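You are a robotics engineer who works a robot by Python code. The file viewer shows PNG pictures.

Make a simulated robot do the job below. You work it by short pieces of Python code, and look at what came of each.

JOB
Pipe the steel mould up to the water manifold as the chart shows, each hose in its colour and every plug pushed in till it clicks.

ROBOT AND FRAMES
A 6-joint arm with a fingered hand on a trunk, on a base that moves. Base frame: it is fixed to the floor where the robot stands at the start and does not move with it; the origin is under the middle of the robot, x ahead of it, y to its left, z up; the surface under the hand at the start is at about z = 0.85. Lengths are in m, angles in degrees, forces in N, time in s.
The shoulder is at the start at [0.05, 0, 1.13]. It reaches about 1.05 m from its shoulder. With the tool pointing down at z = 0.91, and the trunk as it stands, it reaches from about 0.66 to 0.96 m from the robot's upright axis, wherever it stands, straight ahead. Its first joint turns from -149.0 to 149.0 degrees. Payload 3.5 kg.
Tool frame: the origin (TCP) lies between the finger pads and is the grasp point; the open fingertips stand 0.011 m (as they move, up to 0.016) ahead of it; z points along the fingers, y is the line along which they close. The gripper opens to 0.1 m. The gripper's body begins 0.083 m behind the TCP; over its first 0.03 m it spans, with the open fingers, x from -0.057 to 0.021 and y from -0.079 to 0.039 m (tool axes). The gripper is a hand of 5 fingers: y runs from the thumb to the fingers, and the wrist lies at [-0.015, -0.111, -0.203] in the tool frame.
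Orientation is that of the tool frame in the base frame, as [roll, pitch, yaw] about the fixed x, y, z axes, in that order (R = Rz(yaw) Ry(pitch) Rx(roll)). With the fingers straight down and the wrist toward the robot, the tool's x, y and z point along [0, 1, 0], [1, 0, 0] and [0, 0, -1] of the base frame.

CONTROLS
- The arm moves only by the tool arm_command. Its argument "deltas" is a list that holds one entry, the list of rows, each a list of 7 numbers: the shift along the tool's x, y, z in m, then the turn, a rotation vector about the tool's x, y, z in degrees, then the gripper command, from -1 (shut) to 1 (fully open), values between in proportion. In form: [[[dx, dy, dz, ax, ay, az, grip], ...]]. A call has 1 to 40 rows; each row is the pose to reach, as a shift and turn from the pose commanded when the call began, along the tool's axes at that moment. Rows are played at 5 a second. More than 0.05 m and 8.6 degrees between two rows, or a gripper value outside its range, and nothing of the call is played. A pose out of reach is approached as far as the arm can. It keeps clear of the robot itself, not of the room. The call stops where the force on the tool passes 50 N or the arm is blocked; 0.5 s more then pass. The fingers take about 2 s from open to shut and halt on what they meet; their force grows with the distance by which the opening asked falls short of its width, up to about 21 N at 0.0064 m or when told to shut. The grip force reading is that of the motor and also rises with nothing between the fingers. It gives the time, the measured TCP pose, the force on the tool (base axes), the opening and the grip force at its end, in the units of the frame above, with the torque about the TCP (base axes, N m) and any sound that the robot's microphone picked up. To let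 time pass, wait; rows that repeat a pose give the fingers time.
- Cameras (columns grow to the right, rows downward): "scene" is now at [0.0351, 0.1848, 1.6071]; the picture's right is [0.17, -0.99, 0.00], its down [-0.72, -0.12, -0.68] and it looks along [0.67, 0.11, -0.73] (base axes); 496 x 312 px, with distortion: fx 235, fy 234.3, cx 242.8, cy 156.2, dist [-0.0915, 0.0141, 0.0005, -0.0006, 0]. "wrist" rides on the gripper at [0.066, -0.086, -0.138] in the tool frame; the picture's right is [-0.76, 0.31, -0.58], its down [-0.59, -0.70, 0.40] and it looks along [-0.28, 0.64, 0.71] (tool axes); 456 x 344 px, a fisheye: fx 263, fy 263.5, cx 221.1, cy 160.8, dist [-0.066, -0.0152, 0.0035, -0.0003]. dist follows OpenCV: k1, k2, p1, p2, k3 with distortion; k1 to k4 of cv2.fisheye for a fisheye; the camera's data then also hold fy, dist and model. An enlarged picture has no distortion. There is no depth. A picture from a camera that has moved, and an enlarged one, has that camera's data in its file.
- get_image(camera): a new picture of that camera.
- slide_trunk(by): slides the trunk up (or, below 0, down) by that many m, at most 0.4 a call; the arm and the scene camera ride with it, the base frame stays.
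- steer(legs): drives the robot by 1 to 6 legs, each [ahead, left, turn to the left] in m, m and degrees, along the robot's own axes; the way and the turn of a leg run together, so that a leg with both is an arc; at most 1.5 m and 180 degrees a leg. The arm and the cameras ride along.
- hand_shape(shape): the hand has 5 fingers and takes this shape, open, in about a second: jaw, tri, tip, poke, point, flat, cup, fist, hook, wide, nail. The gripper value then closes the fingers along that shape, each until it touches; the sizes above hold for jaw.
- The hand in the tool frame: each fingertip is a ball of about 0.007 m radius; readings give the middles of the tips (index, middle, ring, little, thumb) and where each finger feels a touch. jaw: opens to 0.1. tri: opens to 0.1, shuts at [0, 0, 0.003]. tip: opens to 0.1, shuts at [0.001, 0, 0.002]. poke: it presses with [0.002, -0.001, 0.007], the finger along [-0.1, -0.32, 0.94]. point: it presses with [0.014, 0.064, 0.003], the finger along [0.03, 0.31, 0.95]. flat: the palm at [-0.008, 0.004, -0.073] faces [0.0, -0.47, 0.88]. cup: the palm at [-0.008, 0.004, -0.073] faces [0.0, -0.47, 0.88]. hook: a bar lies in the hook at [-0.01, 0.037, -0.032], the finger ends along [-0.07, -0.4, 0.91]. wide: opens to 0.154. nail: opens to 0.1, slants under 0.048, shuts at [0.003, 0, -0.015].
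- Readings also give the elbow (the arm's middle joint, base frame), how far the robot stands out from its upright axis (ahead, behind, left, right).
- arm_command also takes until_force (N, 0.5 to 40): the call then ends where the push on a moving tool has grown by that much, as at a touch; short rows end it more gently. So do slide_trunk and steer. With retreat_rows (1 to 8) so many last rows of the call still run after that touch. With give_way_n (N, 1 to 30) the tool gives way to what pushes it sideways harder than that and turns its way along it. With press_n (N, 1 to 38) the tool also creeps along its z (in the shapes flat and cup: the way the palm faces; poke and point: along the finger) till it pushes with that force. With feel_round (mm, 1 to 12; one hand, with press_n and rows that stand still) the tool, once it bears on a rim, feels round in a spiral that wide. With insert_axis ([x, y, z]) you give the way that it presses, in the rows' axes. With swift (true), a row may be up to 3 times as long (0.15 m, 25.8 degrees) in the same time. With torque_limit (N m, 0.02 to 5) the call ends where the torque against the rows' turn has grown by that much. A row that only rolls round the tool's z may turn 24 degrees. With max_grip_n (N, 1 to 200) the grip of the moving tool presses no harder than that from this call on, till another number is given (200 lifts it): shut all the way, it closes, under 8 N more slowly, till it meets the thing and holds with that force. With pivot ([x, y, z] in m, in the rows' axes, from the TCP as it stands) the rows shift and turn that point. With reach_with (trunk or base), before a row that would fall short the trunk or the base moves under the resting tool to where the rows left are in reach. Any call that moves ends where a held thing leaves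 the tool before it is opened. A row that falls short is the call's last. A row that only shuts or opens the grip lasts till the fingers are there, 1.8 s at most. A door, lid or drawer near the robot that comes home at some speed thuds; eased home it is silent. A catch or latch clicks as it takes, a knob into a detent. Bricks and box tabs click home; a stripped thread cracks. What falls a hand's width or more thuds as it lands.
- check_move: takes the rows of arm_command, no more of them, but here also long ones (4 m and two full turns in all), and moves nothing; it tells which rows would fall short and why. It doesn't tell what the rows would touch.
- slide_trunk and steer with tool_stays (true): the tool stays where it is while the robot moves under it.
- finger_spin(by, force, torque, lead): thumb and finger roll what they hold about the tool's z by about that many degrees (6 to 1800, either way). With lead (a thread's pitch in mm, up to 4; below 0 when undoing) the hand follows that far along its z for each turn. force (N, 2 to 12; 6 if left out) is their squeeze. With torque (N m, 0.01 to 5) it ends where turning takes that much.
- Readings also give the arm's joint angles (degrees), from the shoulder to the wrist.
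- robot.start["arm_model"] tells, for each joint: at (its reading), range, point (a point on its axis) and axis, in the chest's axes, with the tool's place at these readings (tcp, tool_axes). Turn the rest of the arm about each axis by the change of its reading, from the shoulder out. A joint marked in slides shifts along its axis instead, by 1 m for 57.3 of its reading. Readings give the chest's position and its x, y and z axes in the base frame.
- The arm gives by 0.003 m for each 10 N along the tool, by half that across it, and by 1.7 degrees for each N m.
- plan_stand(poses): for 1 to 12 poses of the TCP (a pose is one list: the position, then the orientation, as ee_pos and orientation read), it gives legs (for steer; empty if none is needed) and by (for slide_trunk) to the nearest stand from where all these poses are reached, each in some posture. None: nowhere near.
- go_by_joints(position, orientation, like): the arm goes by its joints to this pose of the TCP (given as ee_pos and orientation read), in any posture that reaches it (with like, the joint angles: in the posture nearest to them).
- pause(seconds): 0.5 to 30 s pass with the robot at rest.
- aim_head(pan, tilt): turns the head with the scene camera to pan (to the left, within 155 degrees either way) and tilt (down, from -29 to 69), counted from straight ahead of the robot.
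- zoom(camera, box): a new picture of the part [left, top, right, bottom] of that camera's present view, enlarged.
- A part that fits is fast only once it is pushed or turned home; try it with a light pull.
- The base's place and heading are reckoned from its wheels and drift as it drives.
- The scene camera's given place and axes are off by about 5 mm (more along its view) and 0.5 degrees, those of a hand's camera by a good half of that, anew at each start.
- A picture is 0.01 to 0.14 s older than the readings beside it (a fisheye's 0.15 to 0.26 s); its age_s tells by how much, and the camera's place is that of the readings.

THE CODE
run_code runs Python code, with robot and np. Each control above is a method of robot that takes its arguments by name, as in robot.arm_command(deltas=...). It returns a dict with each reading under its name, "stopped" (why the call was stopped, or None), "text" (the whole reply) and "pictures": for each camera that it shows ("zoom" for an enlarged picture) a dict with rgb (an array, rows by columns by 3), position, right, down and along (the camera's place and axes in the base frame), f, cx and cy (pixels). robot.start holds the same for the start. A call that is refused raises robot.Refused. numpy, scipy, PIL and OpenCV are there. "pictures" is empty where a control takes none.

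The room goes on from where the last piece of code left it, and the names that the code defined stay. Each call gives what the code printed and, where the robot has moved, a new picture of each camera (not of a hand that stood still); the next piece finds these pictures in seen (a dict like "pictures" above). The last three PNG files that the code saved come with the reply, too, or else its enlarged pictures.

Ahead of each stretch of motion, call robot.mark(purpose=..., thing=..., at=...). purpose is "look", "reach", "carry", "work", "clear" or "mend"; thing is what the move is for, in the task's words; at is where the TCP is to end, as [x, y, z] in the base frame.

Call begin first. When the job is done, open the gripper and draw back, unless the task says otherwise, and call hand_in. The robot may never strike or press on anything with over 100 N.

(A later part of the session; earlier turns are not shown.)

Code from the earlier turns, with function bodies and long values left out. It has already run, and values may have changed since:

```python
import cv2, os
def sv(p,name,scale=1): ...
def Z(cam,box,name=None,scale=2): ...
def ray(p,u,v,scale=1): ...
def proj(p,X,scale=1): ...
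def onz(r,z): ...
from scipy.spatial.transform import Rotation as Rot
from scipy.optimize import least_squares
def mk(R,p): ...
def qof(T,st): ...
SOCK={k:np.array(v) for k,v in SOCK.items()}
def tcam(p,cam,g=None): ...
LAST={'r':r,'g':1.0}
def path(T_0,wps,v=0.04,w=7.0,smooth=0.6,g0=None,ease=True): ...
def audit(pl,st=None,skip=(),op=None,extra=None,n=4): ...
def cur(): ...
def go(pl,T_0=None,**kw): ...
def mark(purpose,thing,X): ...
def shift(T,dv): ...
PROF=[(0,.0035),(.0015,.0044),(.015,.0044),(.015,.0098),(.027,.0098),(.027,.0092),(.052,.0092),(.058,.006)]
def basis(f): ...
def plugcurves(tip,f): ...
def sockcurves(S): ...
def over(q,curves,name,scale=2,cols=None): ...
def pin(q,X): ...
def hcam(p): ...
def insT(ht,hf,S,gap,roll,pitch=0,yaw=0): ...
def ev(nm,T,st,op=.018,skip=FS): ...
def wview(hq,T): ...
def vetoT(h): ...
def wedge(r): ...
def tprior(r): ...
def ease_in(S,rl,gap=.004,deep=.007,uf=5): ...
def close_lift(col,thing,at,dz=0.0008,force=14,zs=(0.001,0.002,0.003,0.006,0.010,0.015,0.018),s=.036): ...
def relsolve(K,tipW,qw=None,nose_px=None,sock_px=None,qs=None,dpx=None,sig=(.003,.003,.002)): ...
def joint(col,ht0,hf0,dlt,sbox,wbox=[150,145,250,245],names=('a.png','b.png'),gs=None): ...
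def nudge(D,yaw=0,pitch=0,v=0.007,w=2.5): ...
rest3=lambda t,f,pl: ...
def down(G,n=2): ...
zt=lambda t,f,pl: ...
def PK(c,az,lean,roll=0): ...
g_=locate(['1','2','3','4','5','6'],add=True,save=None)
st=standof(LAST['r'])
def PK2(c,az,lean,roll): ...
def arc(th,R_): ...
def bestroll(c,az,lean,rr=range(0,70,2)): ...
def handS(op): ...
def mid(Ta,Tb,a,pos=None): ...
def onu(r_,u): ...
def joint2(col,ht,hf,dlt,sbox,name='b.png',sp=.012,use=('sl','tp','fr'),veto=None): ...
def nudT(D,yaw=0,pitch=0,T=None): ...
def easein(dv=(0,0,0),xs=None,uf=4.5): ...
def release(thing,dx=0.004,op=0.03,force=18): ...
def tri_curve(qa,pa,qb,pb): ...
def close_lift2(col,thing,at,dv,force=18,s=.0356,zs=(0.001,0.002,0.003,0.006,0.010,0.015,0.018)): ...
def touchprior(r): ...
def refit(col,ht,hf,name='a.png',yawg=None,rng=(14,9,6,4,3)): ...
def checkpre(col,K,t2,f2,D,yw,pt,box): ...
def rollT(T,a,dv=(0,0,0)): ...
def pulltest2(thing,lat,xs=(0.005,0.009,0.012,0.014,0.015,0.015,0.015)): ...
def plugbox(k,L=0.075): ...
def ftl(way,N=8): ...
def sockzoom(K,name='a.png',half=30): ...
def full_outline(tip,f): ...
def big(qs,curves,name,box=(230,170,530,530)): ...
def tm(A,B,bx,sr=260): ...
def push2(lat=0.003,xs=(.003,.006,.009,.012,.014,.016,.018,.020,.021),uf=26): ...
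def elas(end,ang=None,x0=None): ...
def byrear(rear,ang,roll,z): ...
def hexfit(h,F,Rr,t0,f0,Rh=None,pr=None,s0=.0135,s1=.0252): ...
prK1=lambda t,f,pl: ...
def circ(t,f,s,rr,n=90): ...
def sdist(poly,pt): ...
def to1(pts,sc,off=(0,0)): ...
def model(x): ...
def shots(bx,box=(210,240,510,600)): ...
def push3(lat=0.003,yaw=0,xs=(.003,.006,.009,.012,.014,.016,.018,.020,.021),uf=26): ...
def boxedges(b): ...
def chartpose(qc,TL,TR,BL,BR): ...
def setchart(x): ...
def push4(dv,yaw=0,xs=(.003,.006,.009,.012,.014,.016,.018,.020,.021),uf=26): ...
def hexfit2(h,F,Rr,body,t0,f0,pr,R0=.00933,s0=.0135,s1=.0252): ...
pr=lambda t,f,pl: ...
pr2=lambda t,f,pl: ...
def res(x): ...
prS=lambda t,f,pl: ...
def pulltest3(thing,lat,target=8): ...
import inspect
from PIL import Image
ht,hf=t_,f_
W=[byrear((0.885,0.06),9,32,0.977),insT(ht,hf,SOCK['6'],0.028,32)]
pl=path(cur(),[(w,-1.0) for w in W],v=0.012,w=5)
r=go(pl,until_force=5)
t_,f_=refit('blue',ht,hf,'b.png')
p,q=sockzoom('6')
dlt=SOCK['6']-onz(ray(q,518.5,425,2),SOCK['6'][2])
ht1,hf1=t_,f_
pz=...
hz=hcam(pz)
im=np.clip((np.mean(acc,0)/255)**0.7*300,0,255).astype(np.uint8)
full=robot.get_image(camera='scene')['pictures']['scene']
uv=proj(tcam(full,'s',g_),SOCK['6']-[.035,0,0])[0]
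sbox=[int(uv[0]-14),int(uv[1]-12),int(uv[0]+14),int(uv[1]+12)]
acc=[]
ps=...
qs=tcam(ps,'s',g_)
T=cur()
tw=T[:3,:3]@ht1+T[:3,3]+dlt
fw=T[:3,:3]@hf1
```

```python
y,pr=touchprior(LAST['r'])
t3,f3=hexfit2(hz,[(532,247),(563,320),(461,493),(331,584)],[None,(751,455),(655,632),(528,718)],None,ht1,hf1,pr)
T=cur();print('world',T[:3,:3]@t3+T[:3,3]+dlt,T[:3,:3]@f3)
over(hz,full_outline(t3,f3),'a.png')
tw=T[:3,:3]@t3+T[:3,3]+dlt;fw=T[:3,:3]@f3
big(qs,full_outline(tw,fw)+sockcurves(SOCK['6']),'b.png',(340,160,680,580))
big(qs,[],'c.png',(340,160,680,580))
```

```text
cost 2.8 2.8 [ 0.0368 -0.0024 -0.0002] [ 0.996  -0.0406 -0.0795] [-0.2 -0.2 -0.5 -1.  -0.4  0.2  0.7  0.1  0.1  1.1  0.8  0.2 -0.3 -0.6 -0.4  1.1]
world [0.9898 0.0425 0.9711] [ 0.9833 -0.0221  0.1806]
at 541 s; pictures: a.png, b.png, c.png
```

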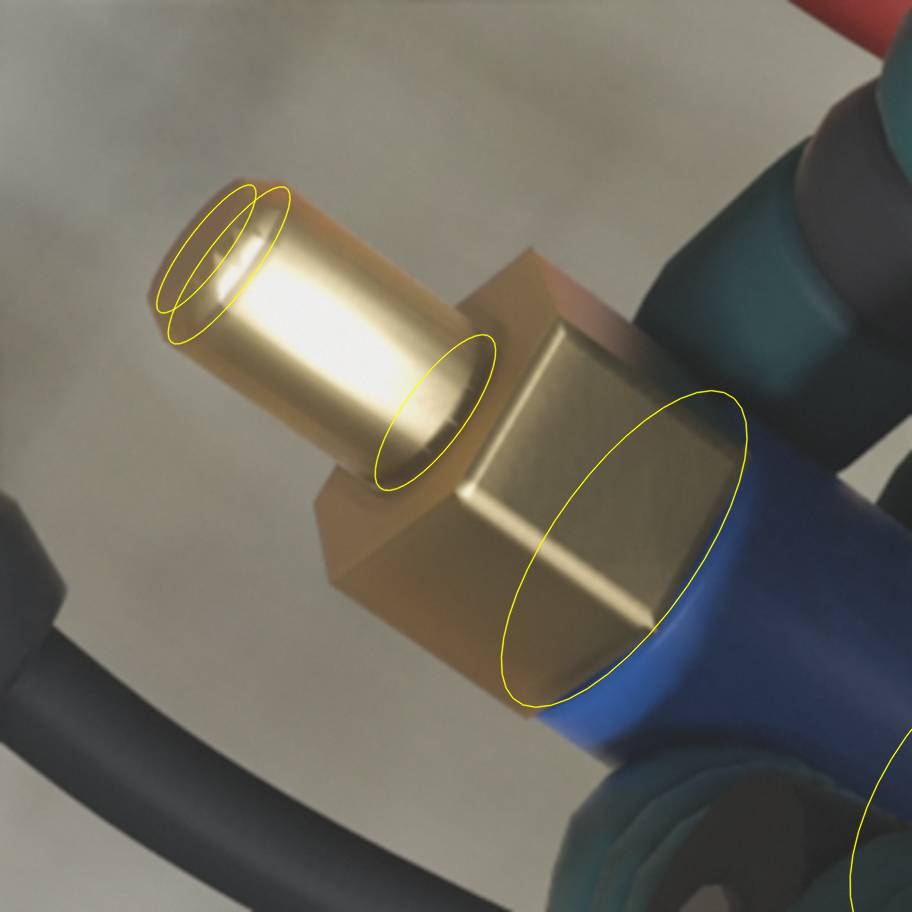

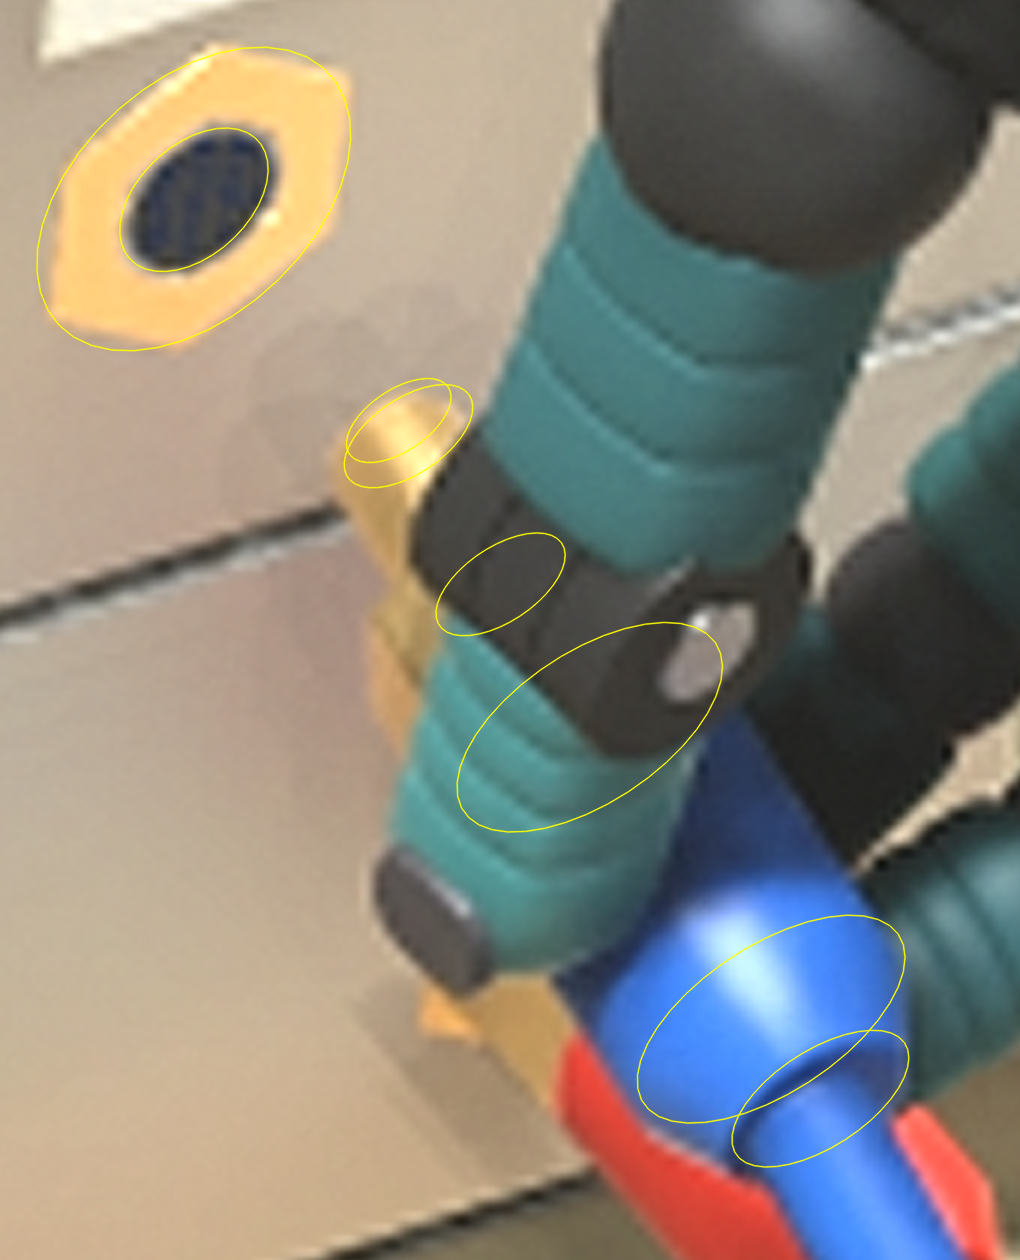

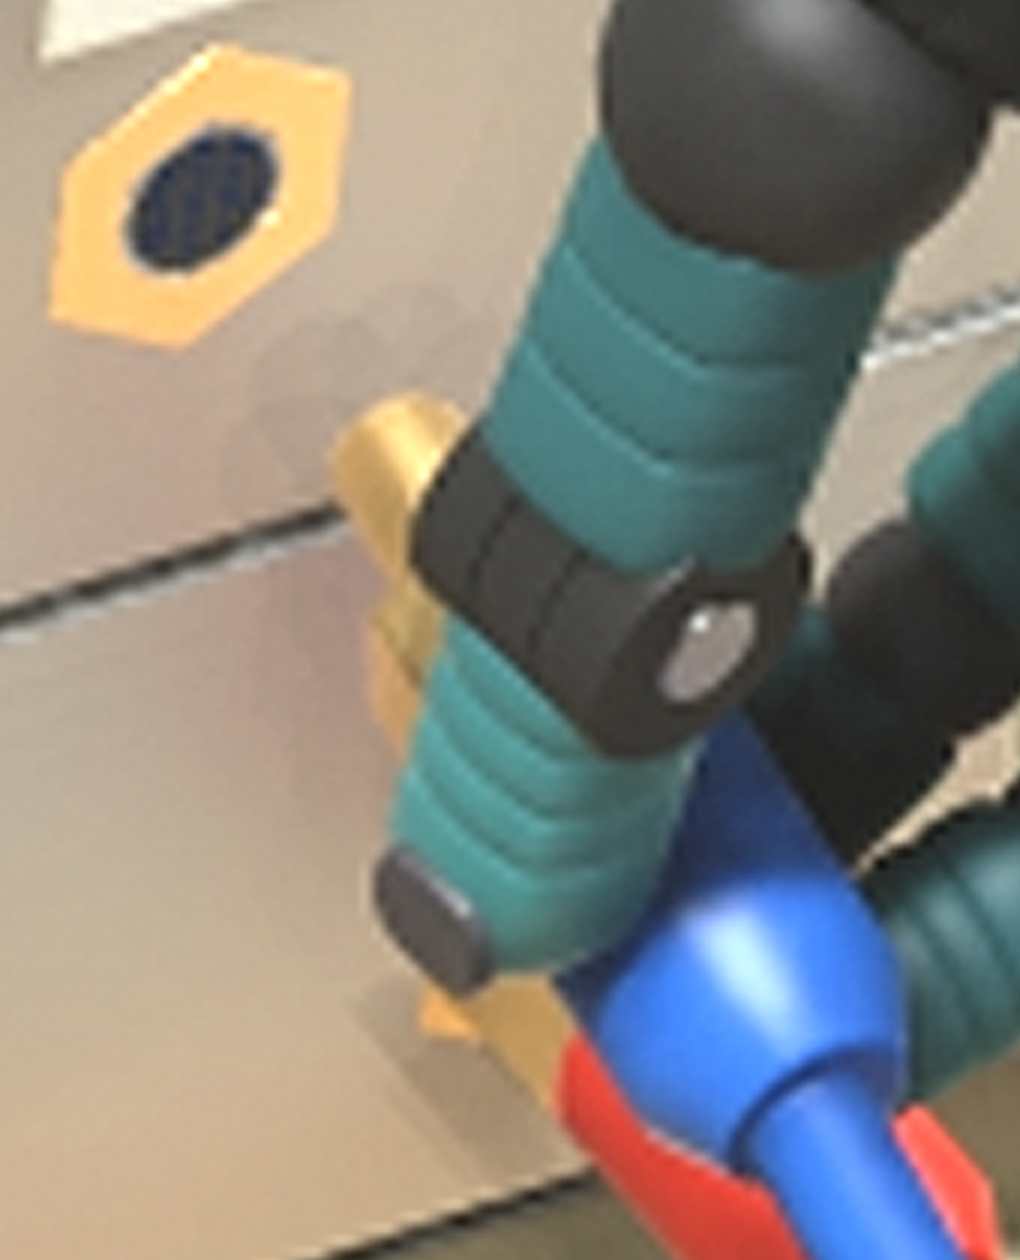

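```python
ht,hf=t3+f3*0.0005,f3
T=cur();tw=T[:3,:3]@ht+T[:3,3]+dlt;fw=T[:3,:3]@hf;cw=T[:3,:3]@hz['position']+T[:3,3]+dlt;ry=(tw-fw*.02-cw);ry/=np.linalg.norm(ry);print(ry)
o6=np.array([340,160])*3
def to1b(pts): return [((np.array(p_)+o6)+.5)/6-.5 for p_ in pts]
offs=np.array([6,0])   # real socket lies 6 px right of its overlay
nose=to1b(np.array([(333,462),(345,435),(372,407),(410,392),(440,400),(360,530),(385,575)])-offs)
body=to1b(np.array([(752,722),(800,795),(850,870),(895,945),(905,1020),(905,1085),(555,978),(600,1062),(645,1125),(735,1172)])-offs)
ff,a_,b_=basis(fw)
def mod(x):
    f=fw+ry*x[1]+np.cross(ry,fw)*x[3];f/=np.linalg.norm(f);return tw-fw*.02+ry*x[0]+np.cross(ry,fw)*x[2]+fw*x[4]+f*.02,f
def res(x):
    t,f=mod(x);h1=pin(qs,np.vstack([circ(t,f,s,rr) for s,rr in PROF[:3]]));h2=pin(qs,np.vstack([circ(t,f,s,rr) for s,rr in PROF[3:]]))
    return np.r_[[sdist(h1,p_)/.6 for p_ in nose],[sdist(h2,p_)/.6 for p_ in body],x[1]/.015,x[2]/.0004,x[3]/.005,x[4]/.0003]
s=least_squares(res,[.002,0,0,0,0],x_scale=[.001,.01,.001,.01,.001]);t2,f2=mod(s.x);print(s.x,s.fun.round(1));print('joint',t2,f2,np.degrees(np.arcsin(f2[2])))
big(qs,full_outline(t2,f2)+sockcurves(SOCK['6']),'b.png',(340,160,680,580))
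for pit in(-4,-6,-8,-10):
  for dr in (0,-4):
    for gap in(-0.005,-0.0135):
        D=SOCK['6']-[gap,0,0]-t2;G=nudT(D,1.3,pit);tp=G[:3,:3]@ht+G[:3,3];Rr=Rot.from_euler('x',dr,degrees=True).as_matrix()@G[:3,:3];G=mk(Rr,tp-Rr@ht);print(qof(G,st)[3].round(1),end='');ev(f'p{pit} r{dr} gap{gap}',G,st)
```

```text
[-0.1935  0.0173 -0.981 ]
[ 0.0013  0.0033 -0.0006 -0.0083  0.0001] [ 0.9  0.3  0.8  0.6 -0.3  0.4  1.2  0.4  0.7  1.1  0.4  0.7  1.  -0.4  1.4  0.7  0.4  0.2 -1.4 -1.7  0.4]
joint [0.9902 0.0432 0.9699] [ 0.984  -0.0143  0.1777] 10.233233454925779
17.5    p-4 r0 gap-0.005 [ 25.  88.  18.  -4. -85.  61.] m 7.3 [(0.0103, 'index', 'mould'), (0.0153, 'palm', 'mould')]
18.0    p-4 r0 gap-0.0135 [ 25.  88.  18.  -4. -85.  61.] m 5.2 [(0.0018, 'index', 'mould'), (0.0073, 'palm', 'mould')]
17.1    p-4 r-4 gap-0.005 [ 24.  88.  17.  -7. -83.  62.] m 9.5 [(0.0103, 'index', 'mould'), (0.0167, 'palm', 'mould')]
17.5    p-4 r-4 gap-0.0135 [ 24.  89.  18.  -7. -83.  62.] m 7.3 [(0.0018, 'index', 'mould'), (0.0091, 'palm', 'mould')]
17.9    p-6 r0 gap-0.005 [ 25.  89.  18.  -5. -87.  61.] m 5.3 [(0.0086, 'index', 'mould'), (0.0133, 'palm', 'mould')]
18.4    p-6 r0 gap-0.0135 [ 25.  89.  18.  -5. -87.  61.] m 3.2 [(0.0001, 'index', 'mould'), (0.0055, 'palm', 'mould')]
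17.5    p-6 r-4 gap-0.005 [ 24.  89.  17.  -8. -85.  62.] m 7.5 [(0.0086, 'index', 'mould'), (0.015, 'palm', 'mould')]
17.9    p-6 r-4 gap-0.0135 [ 24.  89.  18.  -8. -85.  63.] m 5.3 [(0.0001, 'index', 'mould'), (0.0077, 'palm', 'mould')]
18.3    p-8 r0 gap-0.005 [ 25.  89.  18.  -6. -89.  61.] m 3.3 [(0.0068, 'index', 'mould'), (0.0114, 'palm', 'mould')]
18.8    p-8 r0 gap-0.0135 [ 25.  89.  19.  -6. -89.  61.] m 1.2 [(-0.0017, 'index', 'mould'), (0.0039, 'palm', 'mould')]
17.9    p-8 r-4 gap-0.005 [ 24.  89.  18.  -9. -87.  62.] m 5.5 [(0.0068, 'index', 'mould'), (0.0133, 'palm', 'mould')]
18.3    p-8 r-4 gap-0.0135 [ 24.  89.  18.  -9. -87.  63.] m 3.3 [(-0.0017, 'index', 'mould'), (0.0063, 'palm', 'mould')]
18.7    p-10 r0 gap-0.005 [ 25.  89.  19.  -7. -91.  61.] m 1.3 [(0.005, 'index', 'mould'), (0.0095, 'palm', 'mould')]
19.2    p-10 r0 gap-0.0135 [ 24.  89.  19.  -7. -91.  62.] m -0.8 [(-0.0035, 'index', 'mould'), (0.0024, 'palm', 'mould')]
18.3    p-10 r-4 gap-0.005 [ 24.  89.  18. -10. -89.  63.] m 3.5 [(0.005, 'index', 'mould'), (0.0117, 'palm', 'mould')]
18.7    p-10 r-4 gap-0.0135 [ 23.  89.  19. -10. -89.  63.] m 1.3 [(-0.0035, 'index', 'mould'), (0.0052, 'palm', 'mould')]
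at 541 s; pictures: b.png
```

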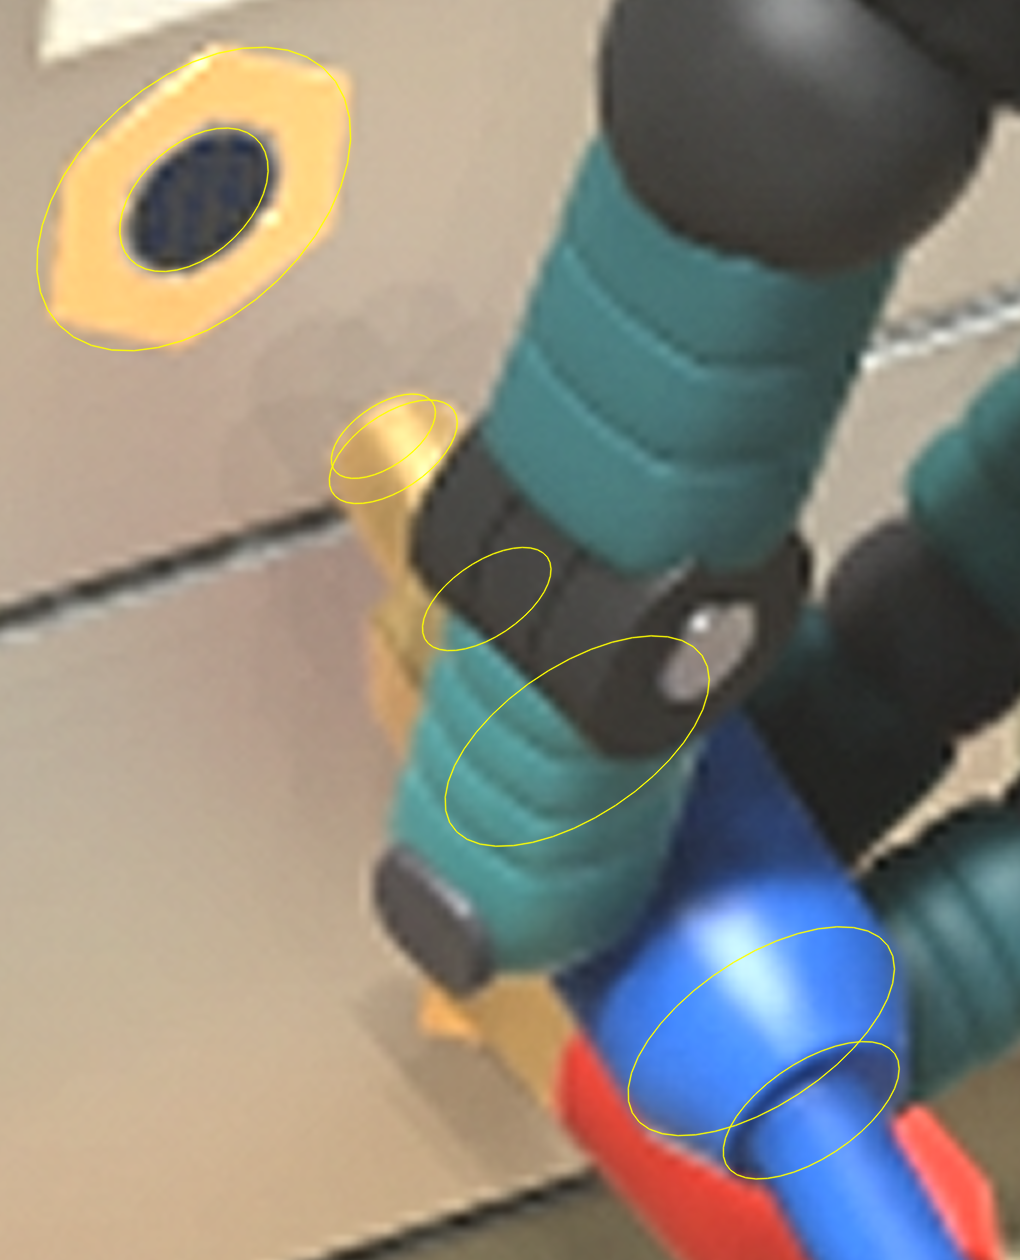

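```python
mark('work','blue hose plug into mould port 6',SOCK['6']-[0.024,0,0])
T=cur()
# put the joint estimate into the tool frame (dlt stays the world offset)
ht=T[:3,:3].T@(t2-dlt-T[:3,3]);hf=T[:3,:3].T@f2;print(ht,hf)
D=SOCK['6']-[0.007,0,0]-t2;G=nudT(D,0.8,-7.5);tp=G[:3,:3]@ht+G[:3,3];Rr=Rot.from_euler('x',-2,degrees=True).as_matrix()@G[:3,:3];G=mk(Rr,tp-Rr@ht)
pl=path(T,[(G,-1.0,0.007)],w=2.5);audit(pl)
r=go(pl);wedge(r)
T=cur();t2e=T[:3,:3]@ht+T[:3,3]+dlt;f2e=T[:3,:3]@hf;print(t2e,f2e)
def avgz(cam,bx,n=4):
    acc=[]
    for i in range(n): pz=Z(cam,bx);acc.append(pz['rgb'].astype(float))
    return pz,np.mean(acc,0)
pz,im=avgz('wrist',[160,165,220,225]);hz=hcam(pz);hz['rgb']=np.clip((im/255)**0.7*300,0,255).astype(np.uint8);sv(hz,'a.png',2)
ps,im=avgz('scene',sbox,5);qs=tcam(ps,'s',g_);qs['rgb']=np.clip((im-20)*2.0,0,255).astype(np.uint8)
big(qs,full_outline(t2e,f2e)+sockcurves(SOCK['6']),'b.png',(330,130,630,500));big(qs,[],'c.png',(330,130,630,500))
```

```text
[ 0.0371 -0.0024  0.0013] [ 0.9963 -0.0456 -0.0729]
6 rows; clear [(0.0196, 5, ('index', 'mould')), (0.0242, 5, ('palm', 'mould')), (0.0276, 5, ('thumb', 'mould')), (0.0395, 5, ('middle', 'mould'))]
 qmin [ 25.  89.   0.  15.  -7. -87.  61.] qmax [ 27.  89.   0.  17.  -2. -82.  62.] maxstep [1. 0. 0. 1. 1. 1. 0.]
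tcp [0.977  0.0326 0.9646] F [-0.  -0.6 -0.2] {'stopped': None, 'clock': 542.6, 'torque': [0.01, 0.0, -0.02], 'opening': 0.0115, 'gripper_force': 20.9, 'touch': [[0.0076, 0.0071, 0.0032], [-0.0093, 0.008, 0.0031], None, None, [-0.0014, -0.0104, 0.0029]], "joints allow a turn about the tool's z of": [10.0, -120.0]} q [24.8, 88.7, 0.0, 17.5, -7.4, -87.5, 61.9] chestz 1.214
  tips [[0.008, 0.0124, 0.0031], [-0.0093, 0.0108, 0.0034], [-0.0003, -0.0153, 0.0035]]
  touch-tip mm [[-0.4, -5.3, 0.1], [0.0, -2.8, -0.3], [-1.1, 4.9, -0.6]]
[1.0137 0.0376 0.9632] [0.9989 0.001  0.0459]
at 544 s; pictures: scene, wrist, a.png, b.png, c.png
```

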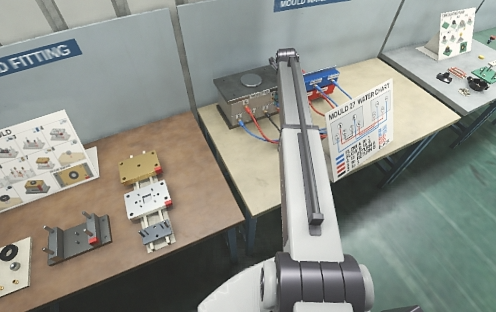

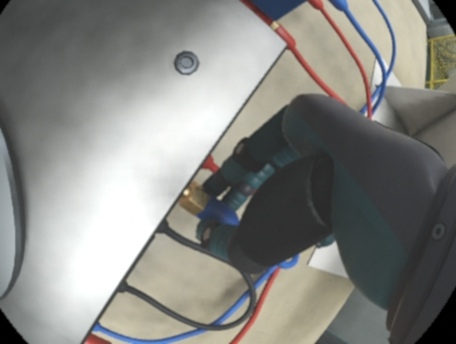

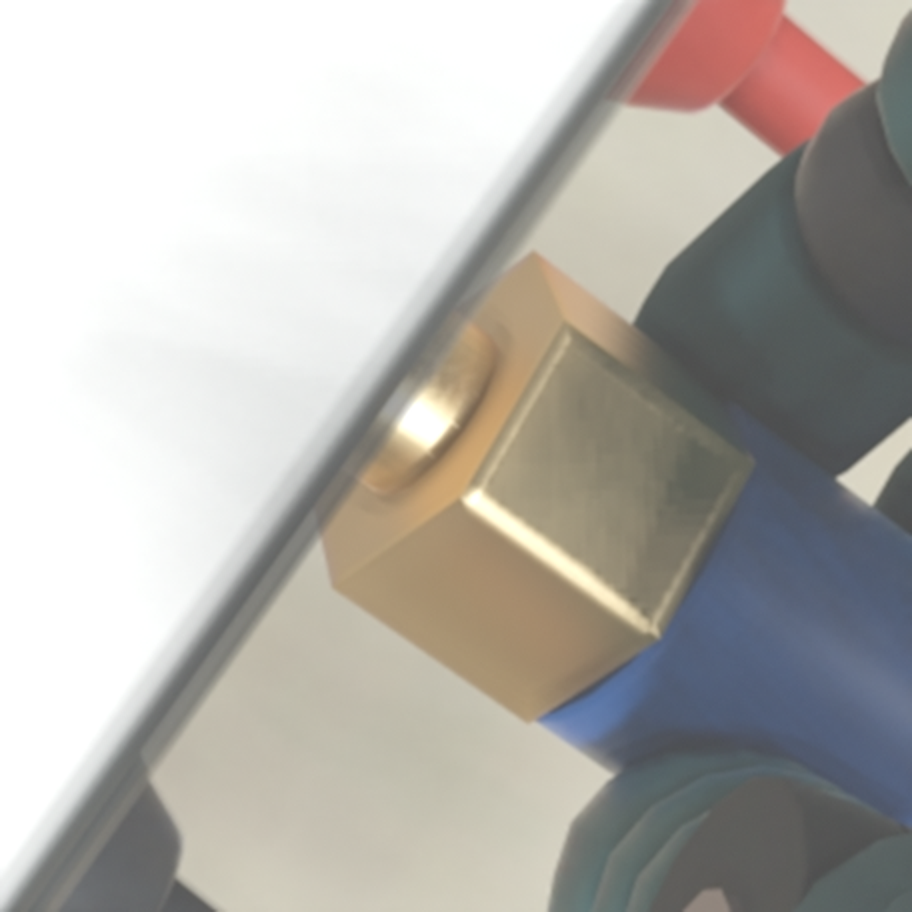

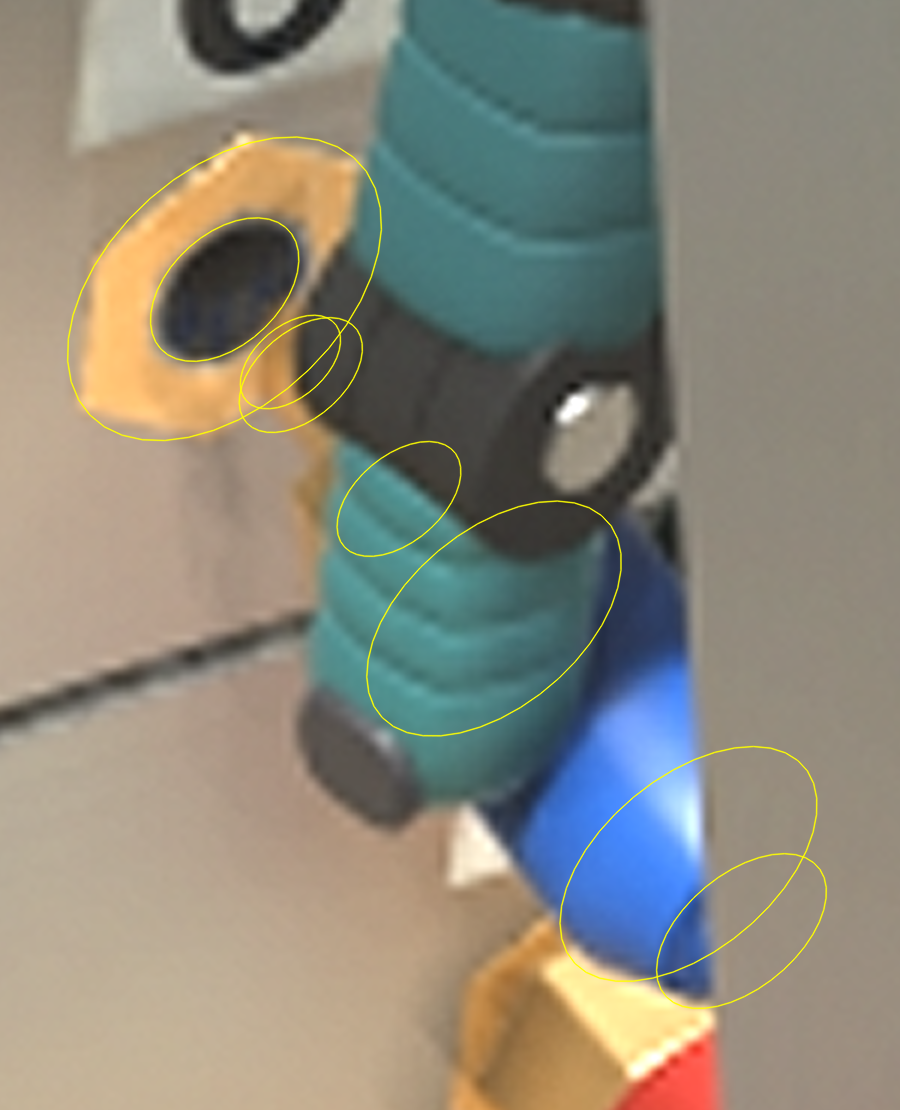

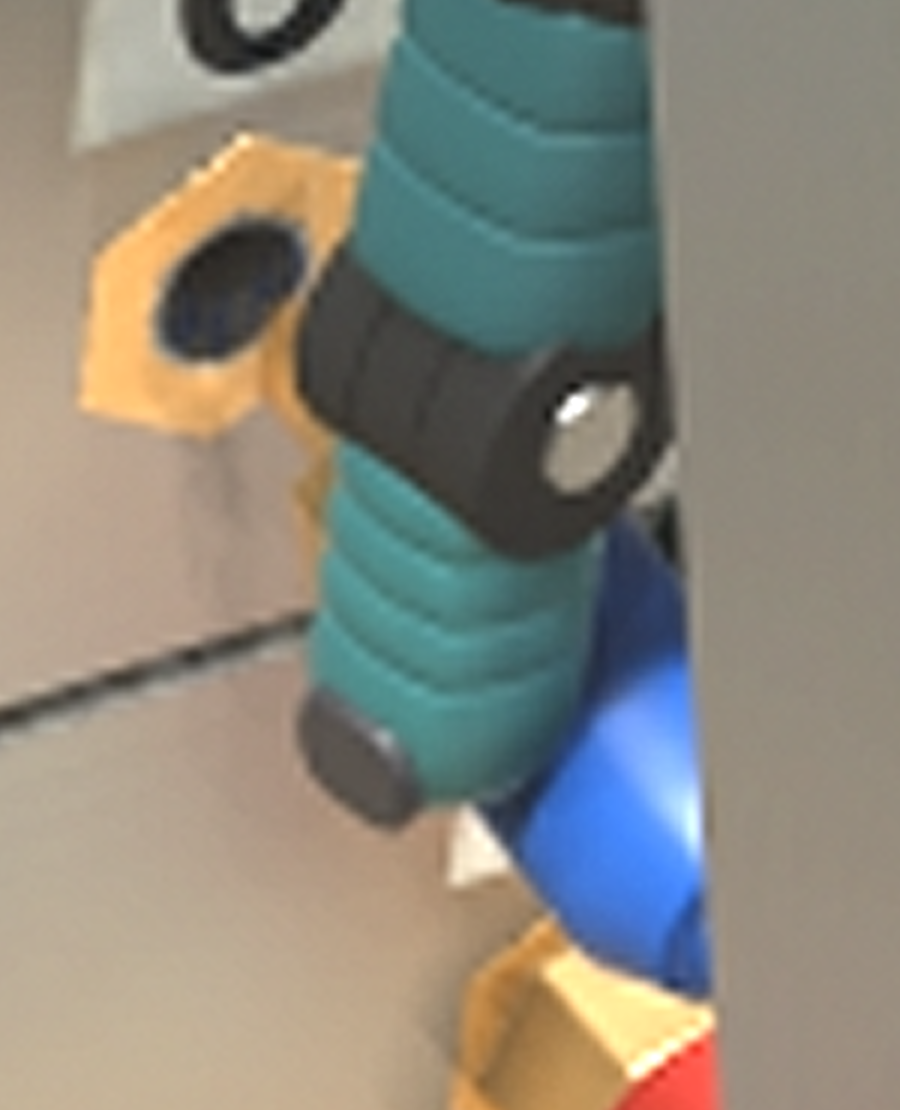

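```python
y,pr=touchprior(LAST['r'])
t3,f3=hexfit2(hz,[(534,252),(567,325),(464,495),(333,587)],[None,(756,461),(658,636),(530,722)],None,ht,hf,pr)
pz,im=avgz('wrist',[140,140,250,250]);T=cur();qw=wview(hcam(pz),shift(T,dlt));qw['rgb']=np.clip((im/255)**0.7*300,0,255).astype(np.uint8)
cv=[]
for k in '34': cv+=full_outline(SOCK[k]+[0.0135,0,0],np.array([1.,0,0]))[3:]
cv+=[np.array([[1.0214,v,1.027] for v in np.linspace(-.04,.12,30)])]
over(qw,cv,'a.png')
ps,im=avgz('scene',[268,92,284,106],6);q2=tcam(ps,'s',g_);q2['rgb']=np.clip((im-60)*3.0,0,255).astype(np.uint8);sv(q2,'c.png',2)
hexr=[np.array([t2e-f2e*s_+.00933*(np.cos(a)*basis(f2e)[1]+np.sin(a)*basis(f2e)[2]) for a in np.linspace(0,6.3,40)]) for s_ in(.0135,)]
over(q2,full_outline(t2e,f2e)+sockcurves(SOCK['6'])+hexr,'b.png')
for ax in np.eye(3): print((pin(q2,t2e+ax*.001)-pin(q2,t2e))*2)
```

```text
cost 3.4 3.4 [ 0.0367 -0.0026 -0.0005] [ 0.9961 -0.0326 -0.0814] [ 0.4 -0.4 -0.5 -1.7 -0.2  0.5  0.7  0.3 -0.6  0.7  0.7  0.5 -0.5  0.1  0.1  0.8]
[[-2.8719 -3.3847]]
[[-5.058   1.5956]]
[[ 0.5887 -4.6494]]
at 547 s; pictures: a.png, c.png, b.png
```

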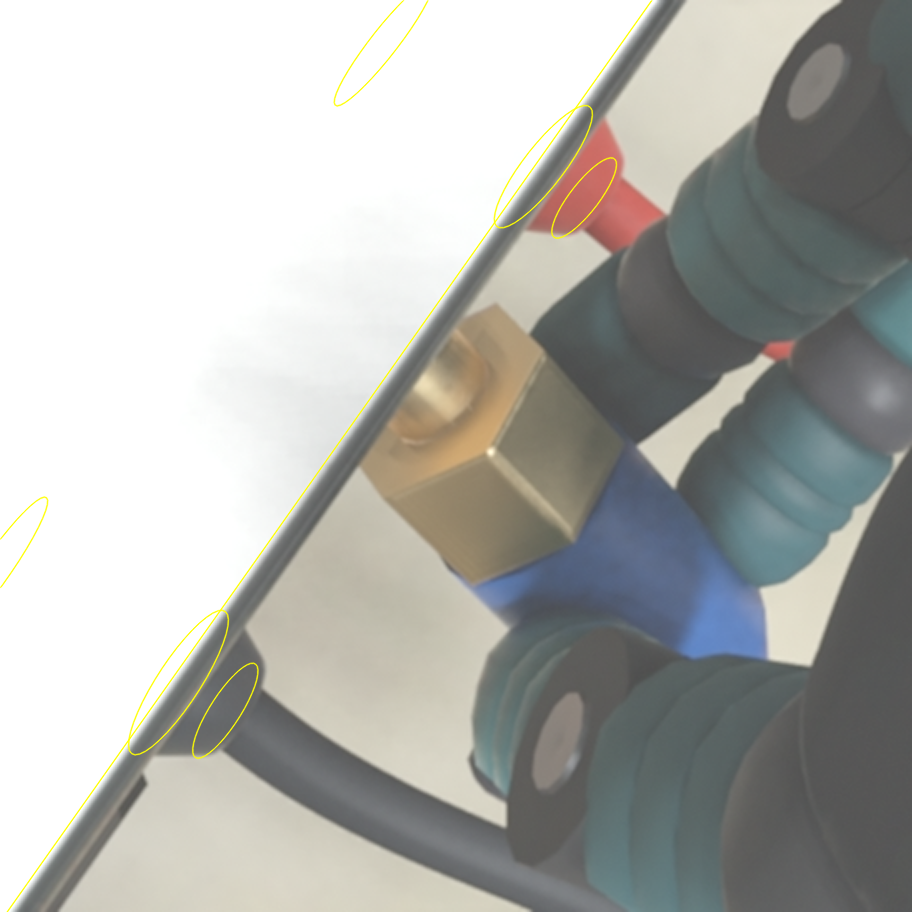

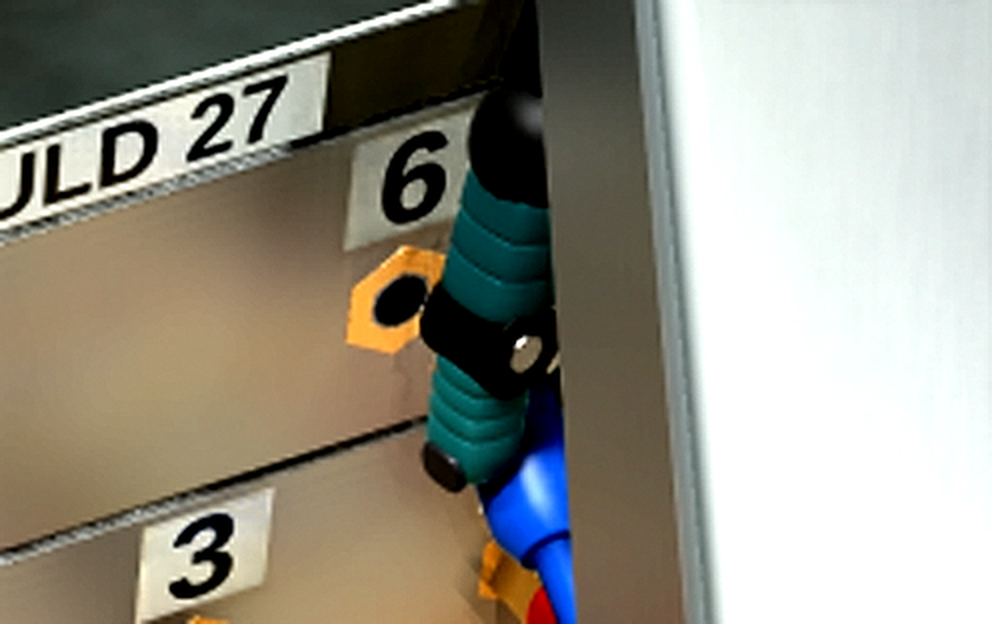

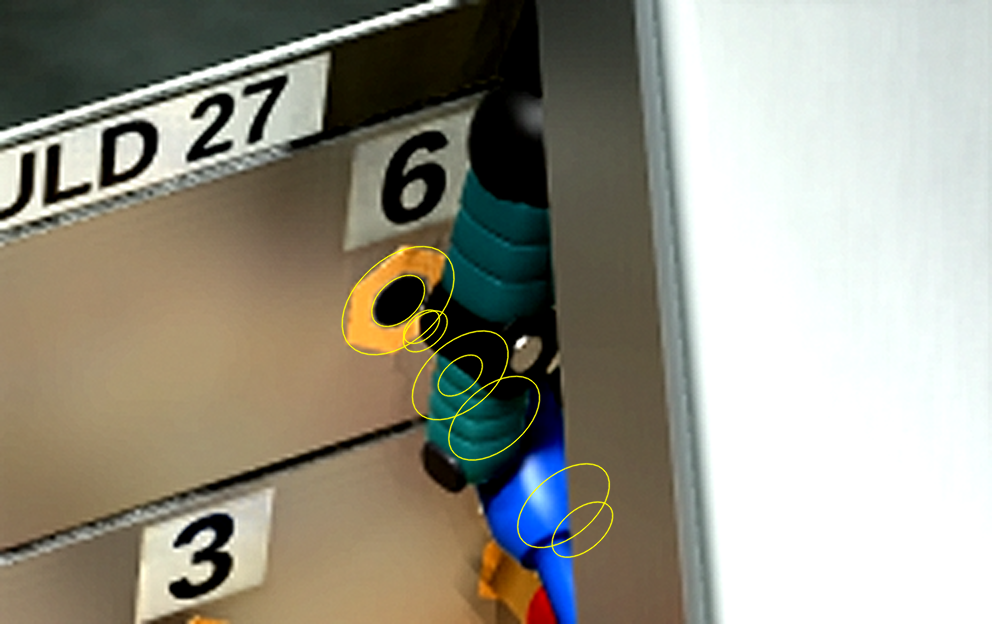

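```python
rr=robot.get_image(camera='wrist');print(rr['text'][:900]);print({k:v for k,v in rr.items() if k not in('pictures','text')})
Image.fromarray(rr['pictures']['wrist']['rgb']).resize((912,688),Image.LANCZOS).save('c.png')
pz,im=avgz('wrist',[170,165,240,235],2);hz=hcam(pz);hz['rgb']=np.clip((im/255)**0.7*300,0,255).astype(np.uint8);sv(hz,'a.png',2)
b=Z('wrist',[230,220,330,320],'b.png');qb=wview(hcam(b),shift(cur(),dlt))
```

```text
taken
{'stopped': None, 'taken': ''}
at 547 s; pictures: c.png, a.png, b.png
```

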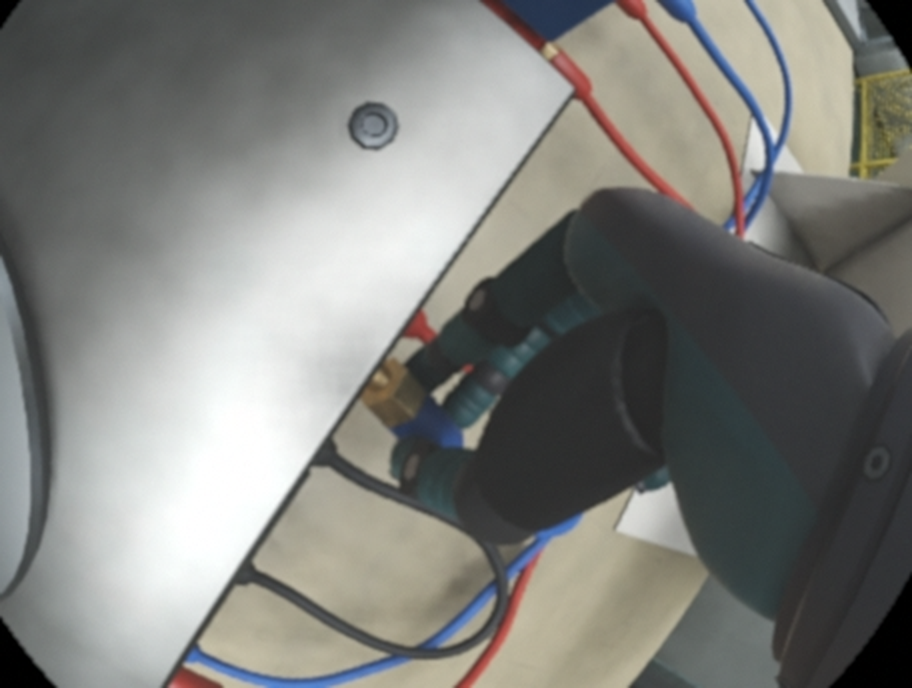

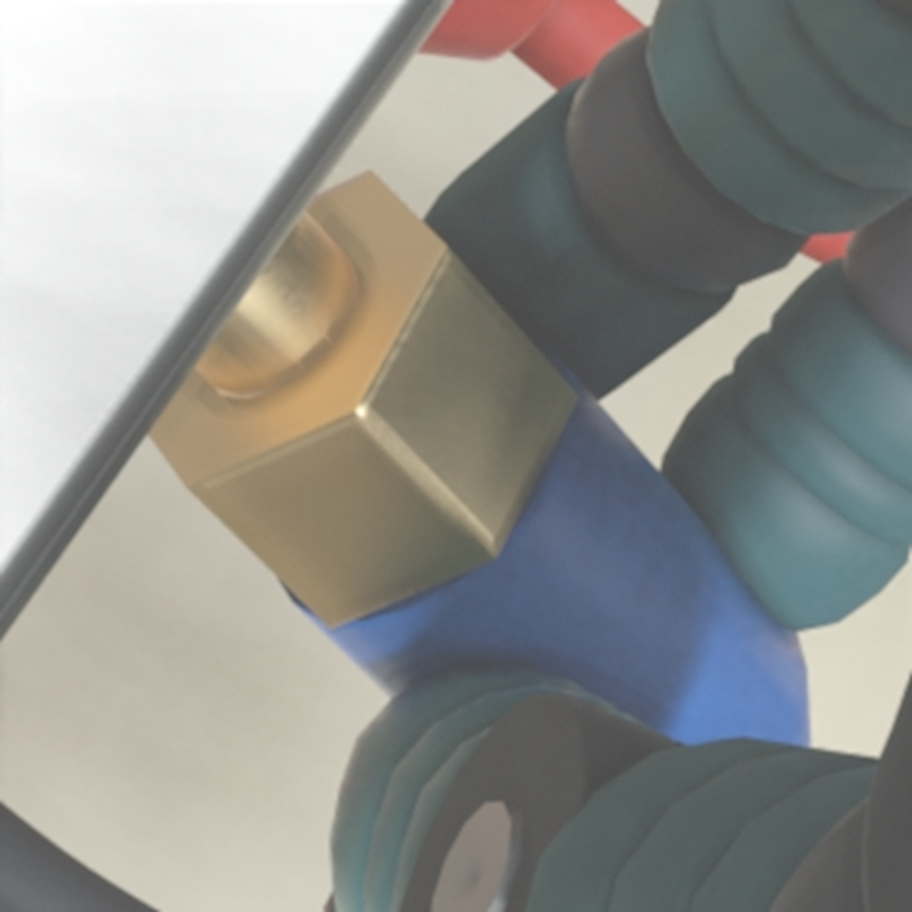

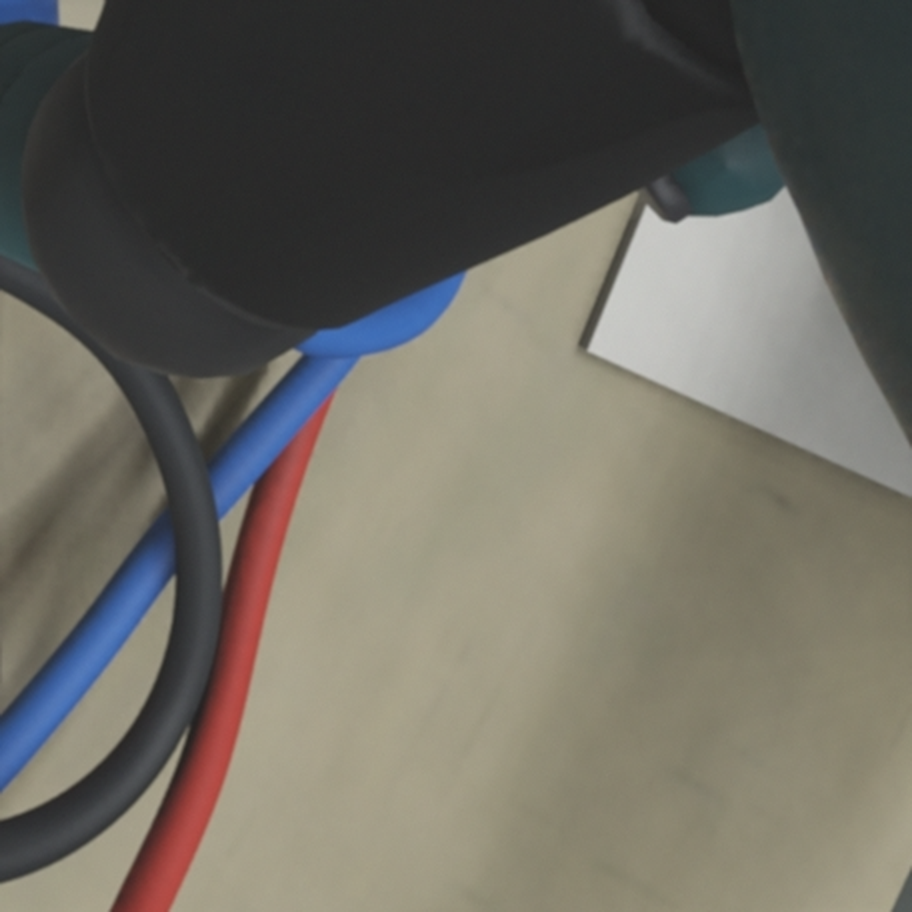

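```python
f0=np.array([.88,-.1,-.45]);f0/=np.linalg.norm(f0)
pr0=lambda t,f,pl:[((t-f*t[0]/f[0])[1]+.0015)/.002,((t-f*t[0]/f[0])[2]-.003)/.003]
t3,f3=hexfit2(hz,[(372,172),(449,249),(359,412),(193,488)],[None,(579,400),(496,555),(335,627)],[(665,470),(740,570),(800,640),(390,692),(315,618)],np.array([0,-.0015,.003])+f0*.035,f0,pr0)
T=cur();tw=T[:3,:3]@t3+T[:3,3]+dlt;fw=T[:3,:3]@f3;print('world',tw,fw,'pitch',np.degrees(np.arcsin(fw[2])),'yaw',np.degrees(np.arctan2(fw[1],fw[0])))
for s_ in(0.025,0.03,.035,.04,.0487): print(s_,t3-f3*s_)
over(hz,full_outline(t3,f3),'a.png')
ps,im=avgz('scene',sbox,3);qs=tcam(ps,'s',g_);qs['rgb']=np.clip((im-20)*2.0,0,255).astype(np.uint8)
big(qs,full_outline(tw,fw)+sockcurves(SOCK['6']),'b.png',(330,130,630,560))
print(T[:3,:3])
```

```text
cost 2.4 8.5 [ 0.0358 -0.0024 -0.008 ] [ 0.9326 -0.034  -0.3592] [ 0.6  0.6  0.1 -0.   0.1 -0.4 -0.6 -0.4  0.3 -1.2  0.6  0.9 -0.3  0.2  0.2  0.9  2.4 -2.3  0.5  0.  -0.1]
world [1.0128 0.0331 0.9713] [ 0.9447 -0.1516  0.2906] pitch 16.896337162572493 yaw -9.118157378212542
0.025 [ 0.0124 -0.0016  0.001 ]
0.03 [ 0.0078 -0.0014  0.0028]
0.035 [ 0.0031 -0.0012  0.0046]
0.04 [-0.0015 -0.0011  0.0064]
0.0487 [-0.0097 -0.0008  0.0095]
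[[ 0.9992 -0.0219 -0.0337]
 [-0.0022 -0.8669  0.4986]
 [-0.0401 -0.4981 -0.8662]]
at 547 s; pictures: a.png, b.png
```

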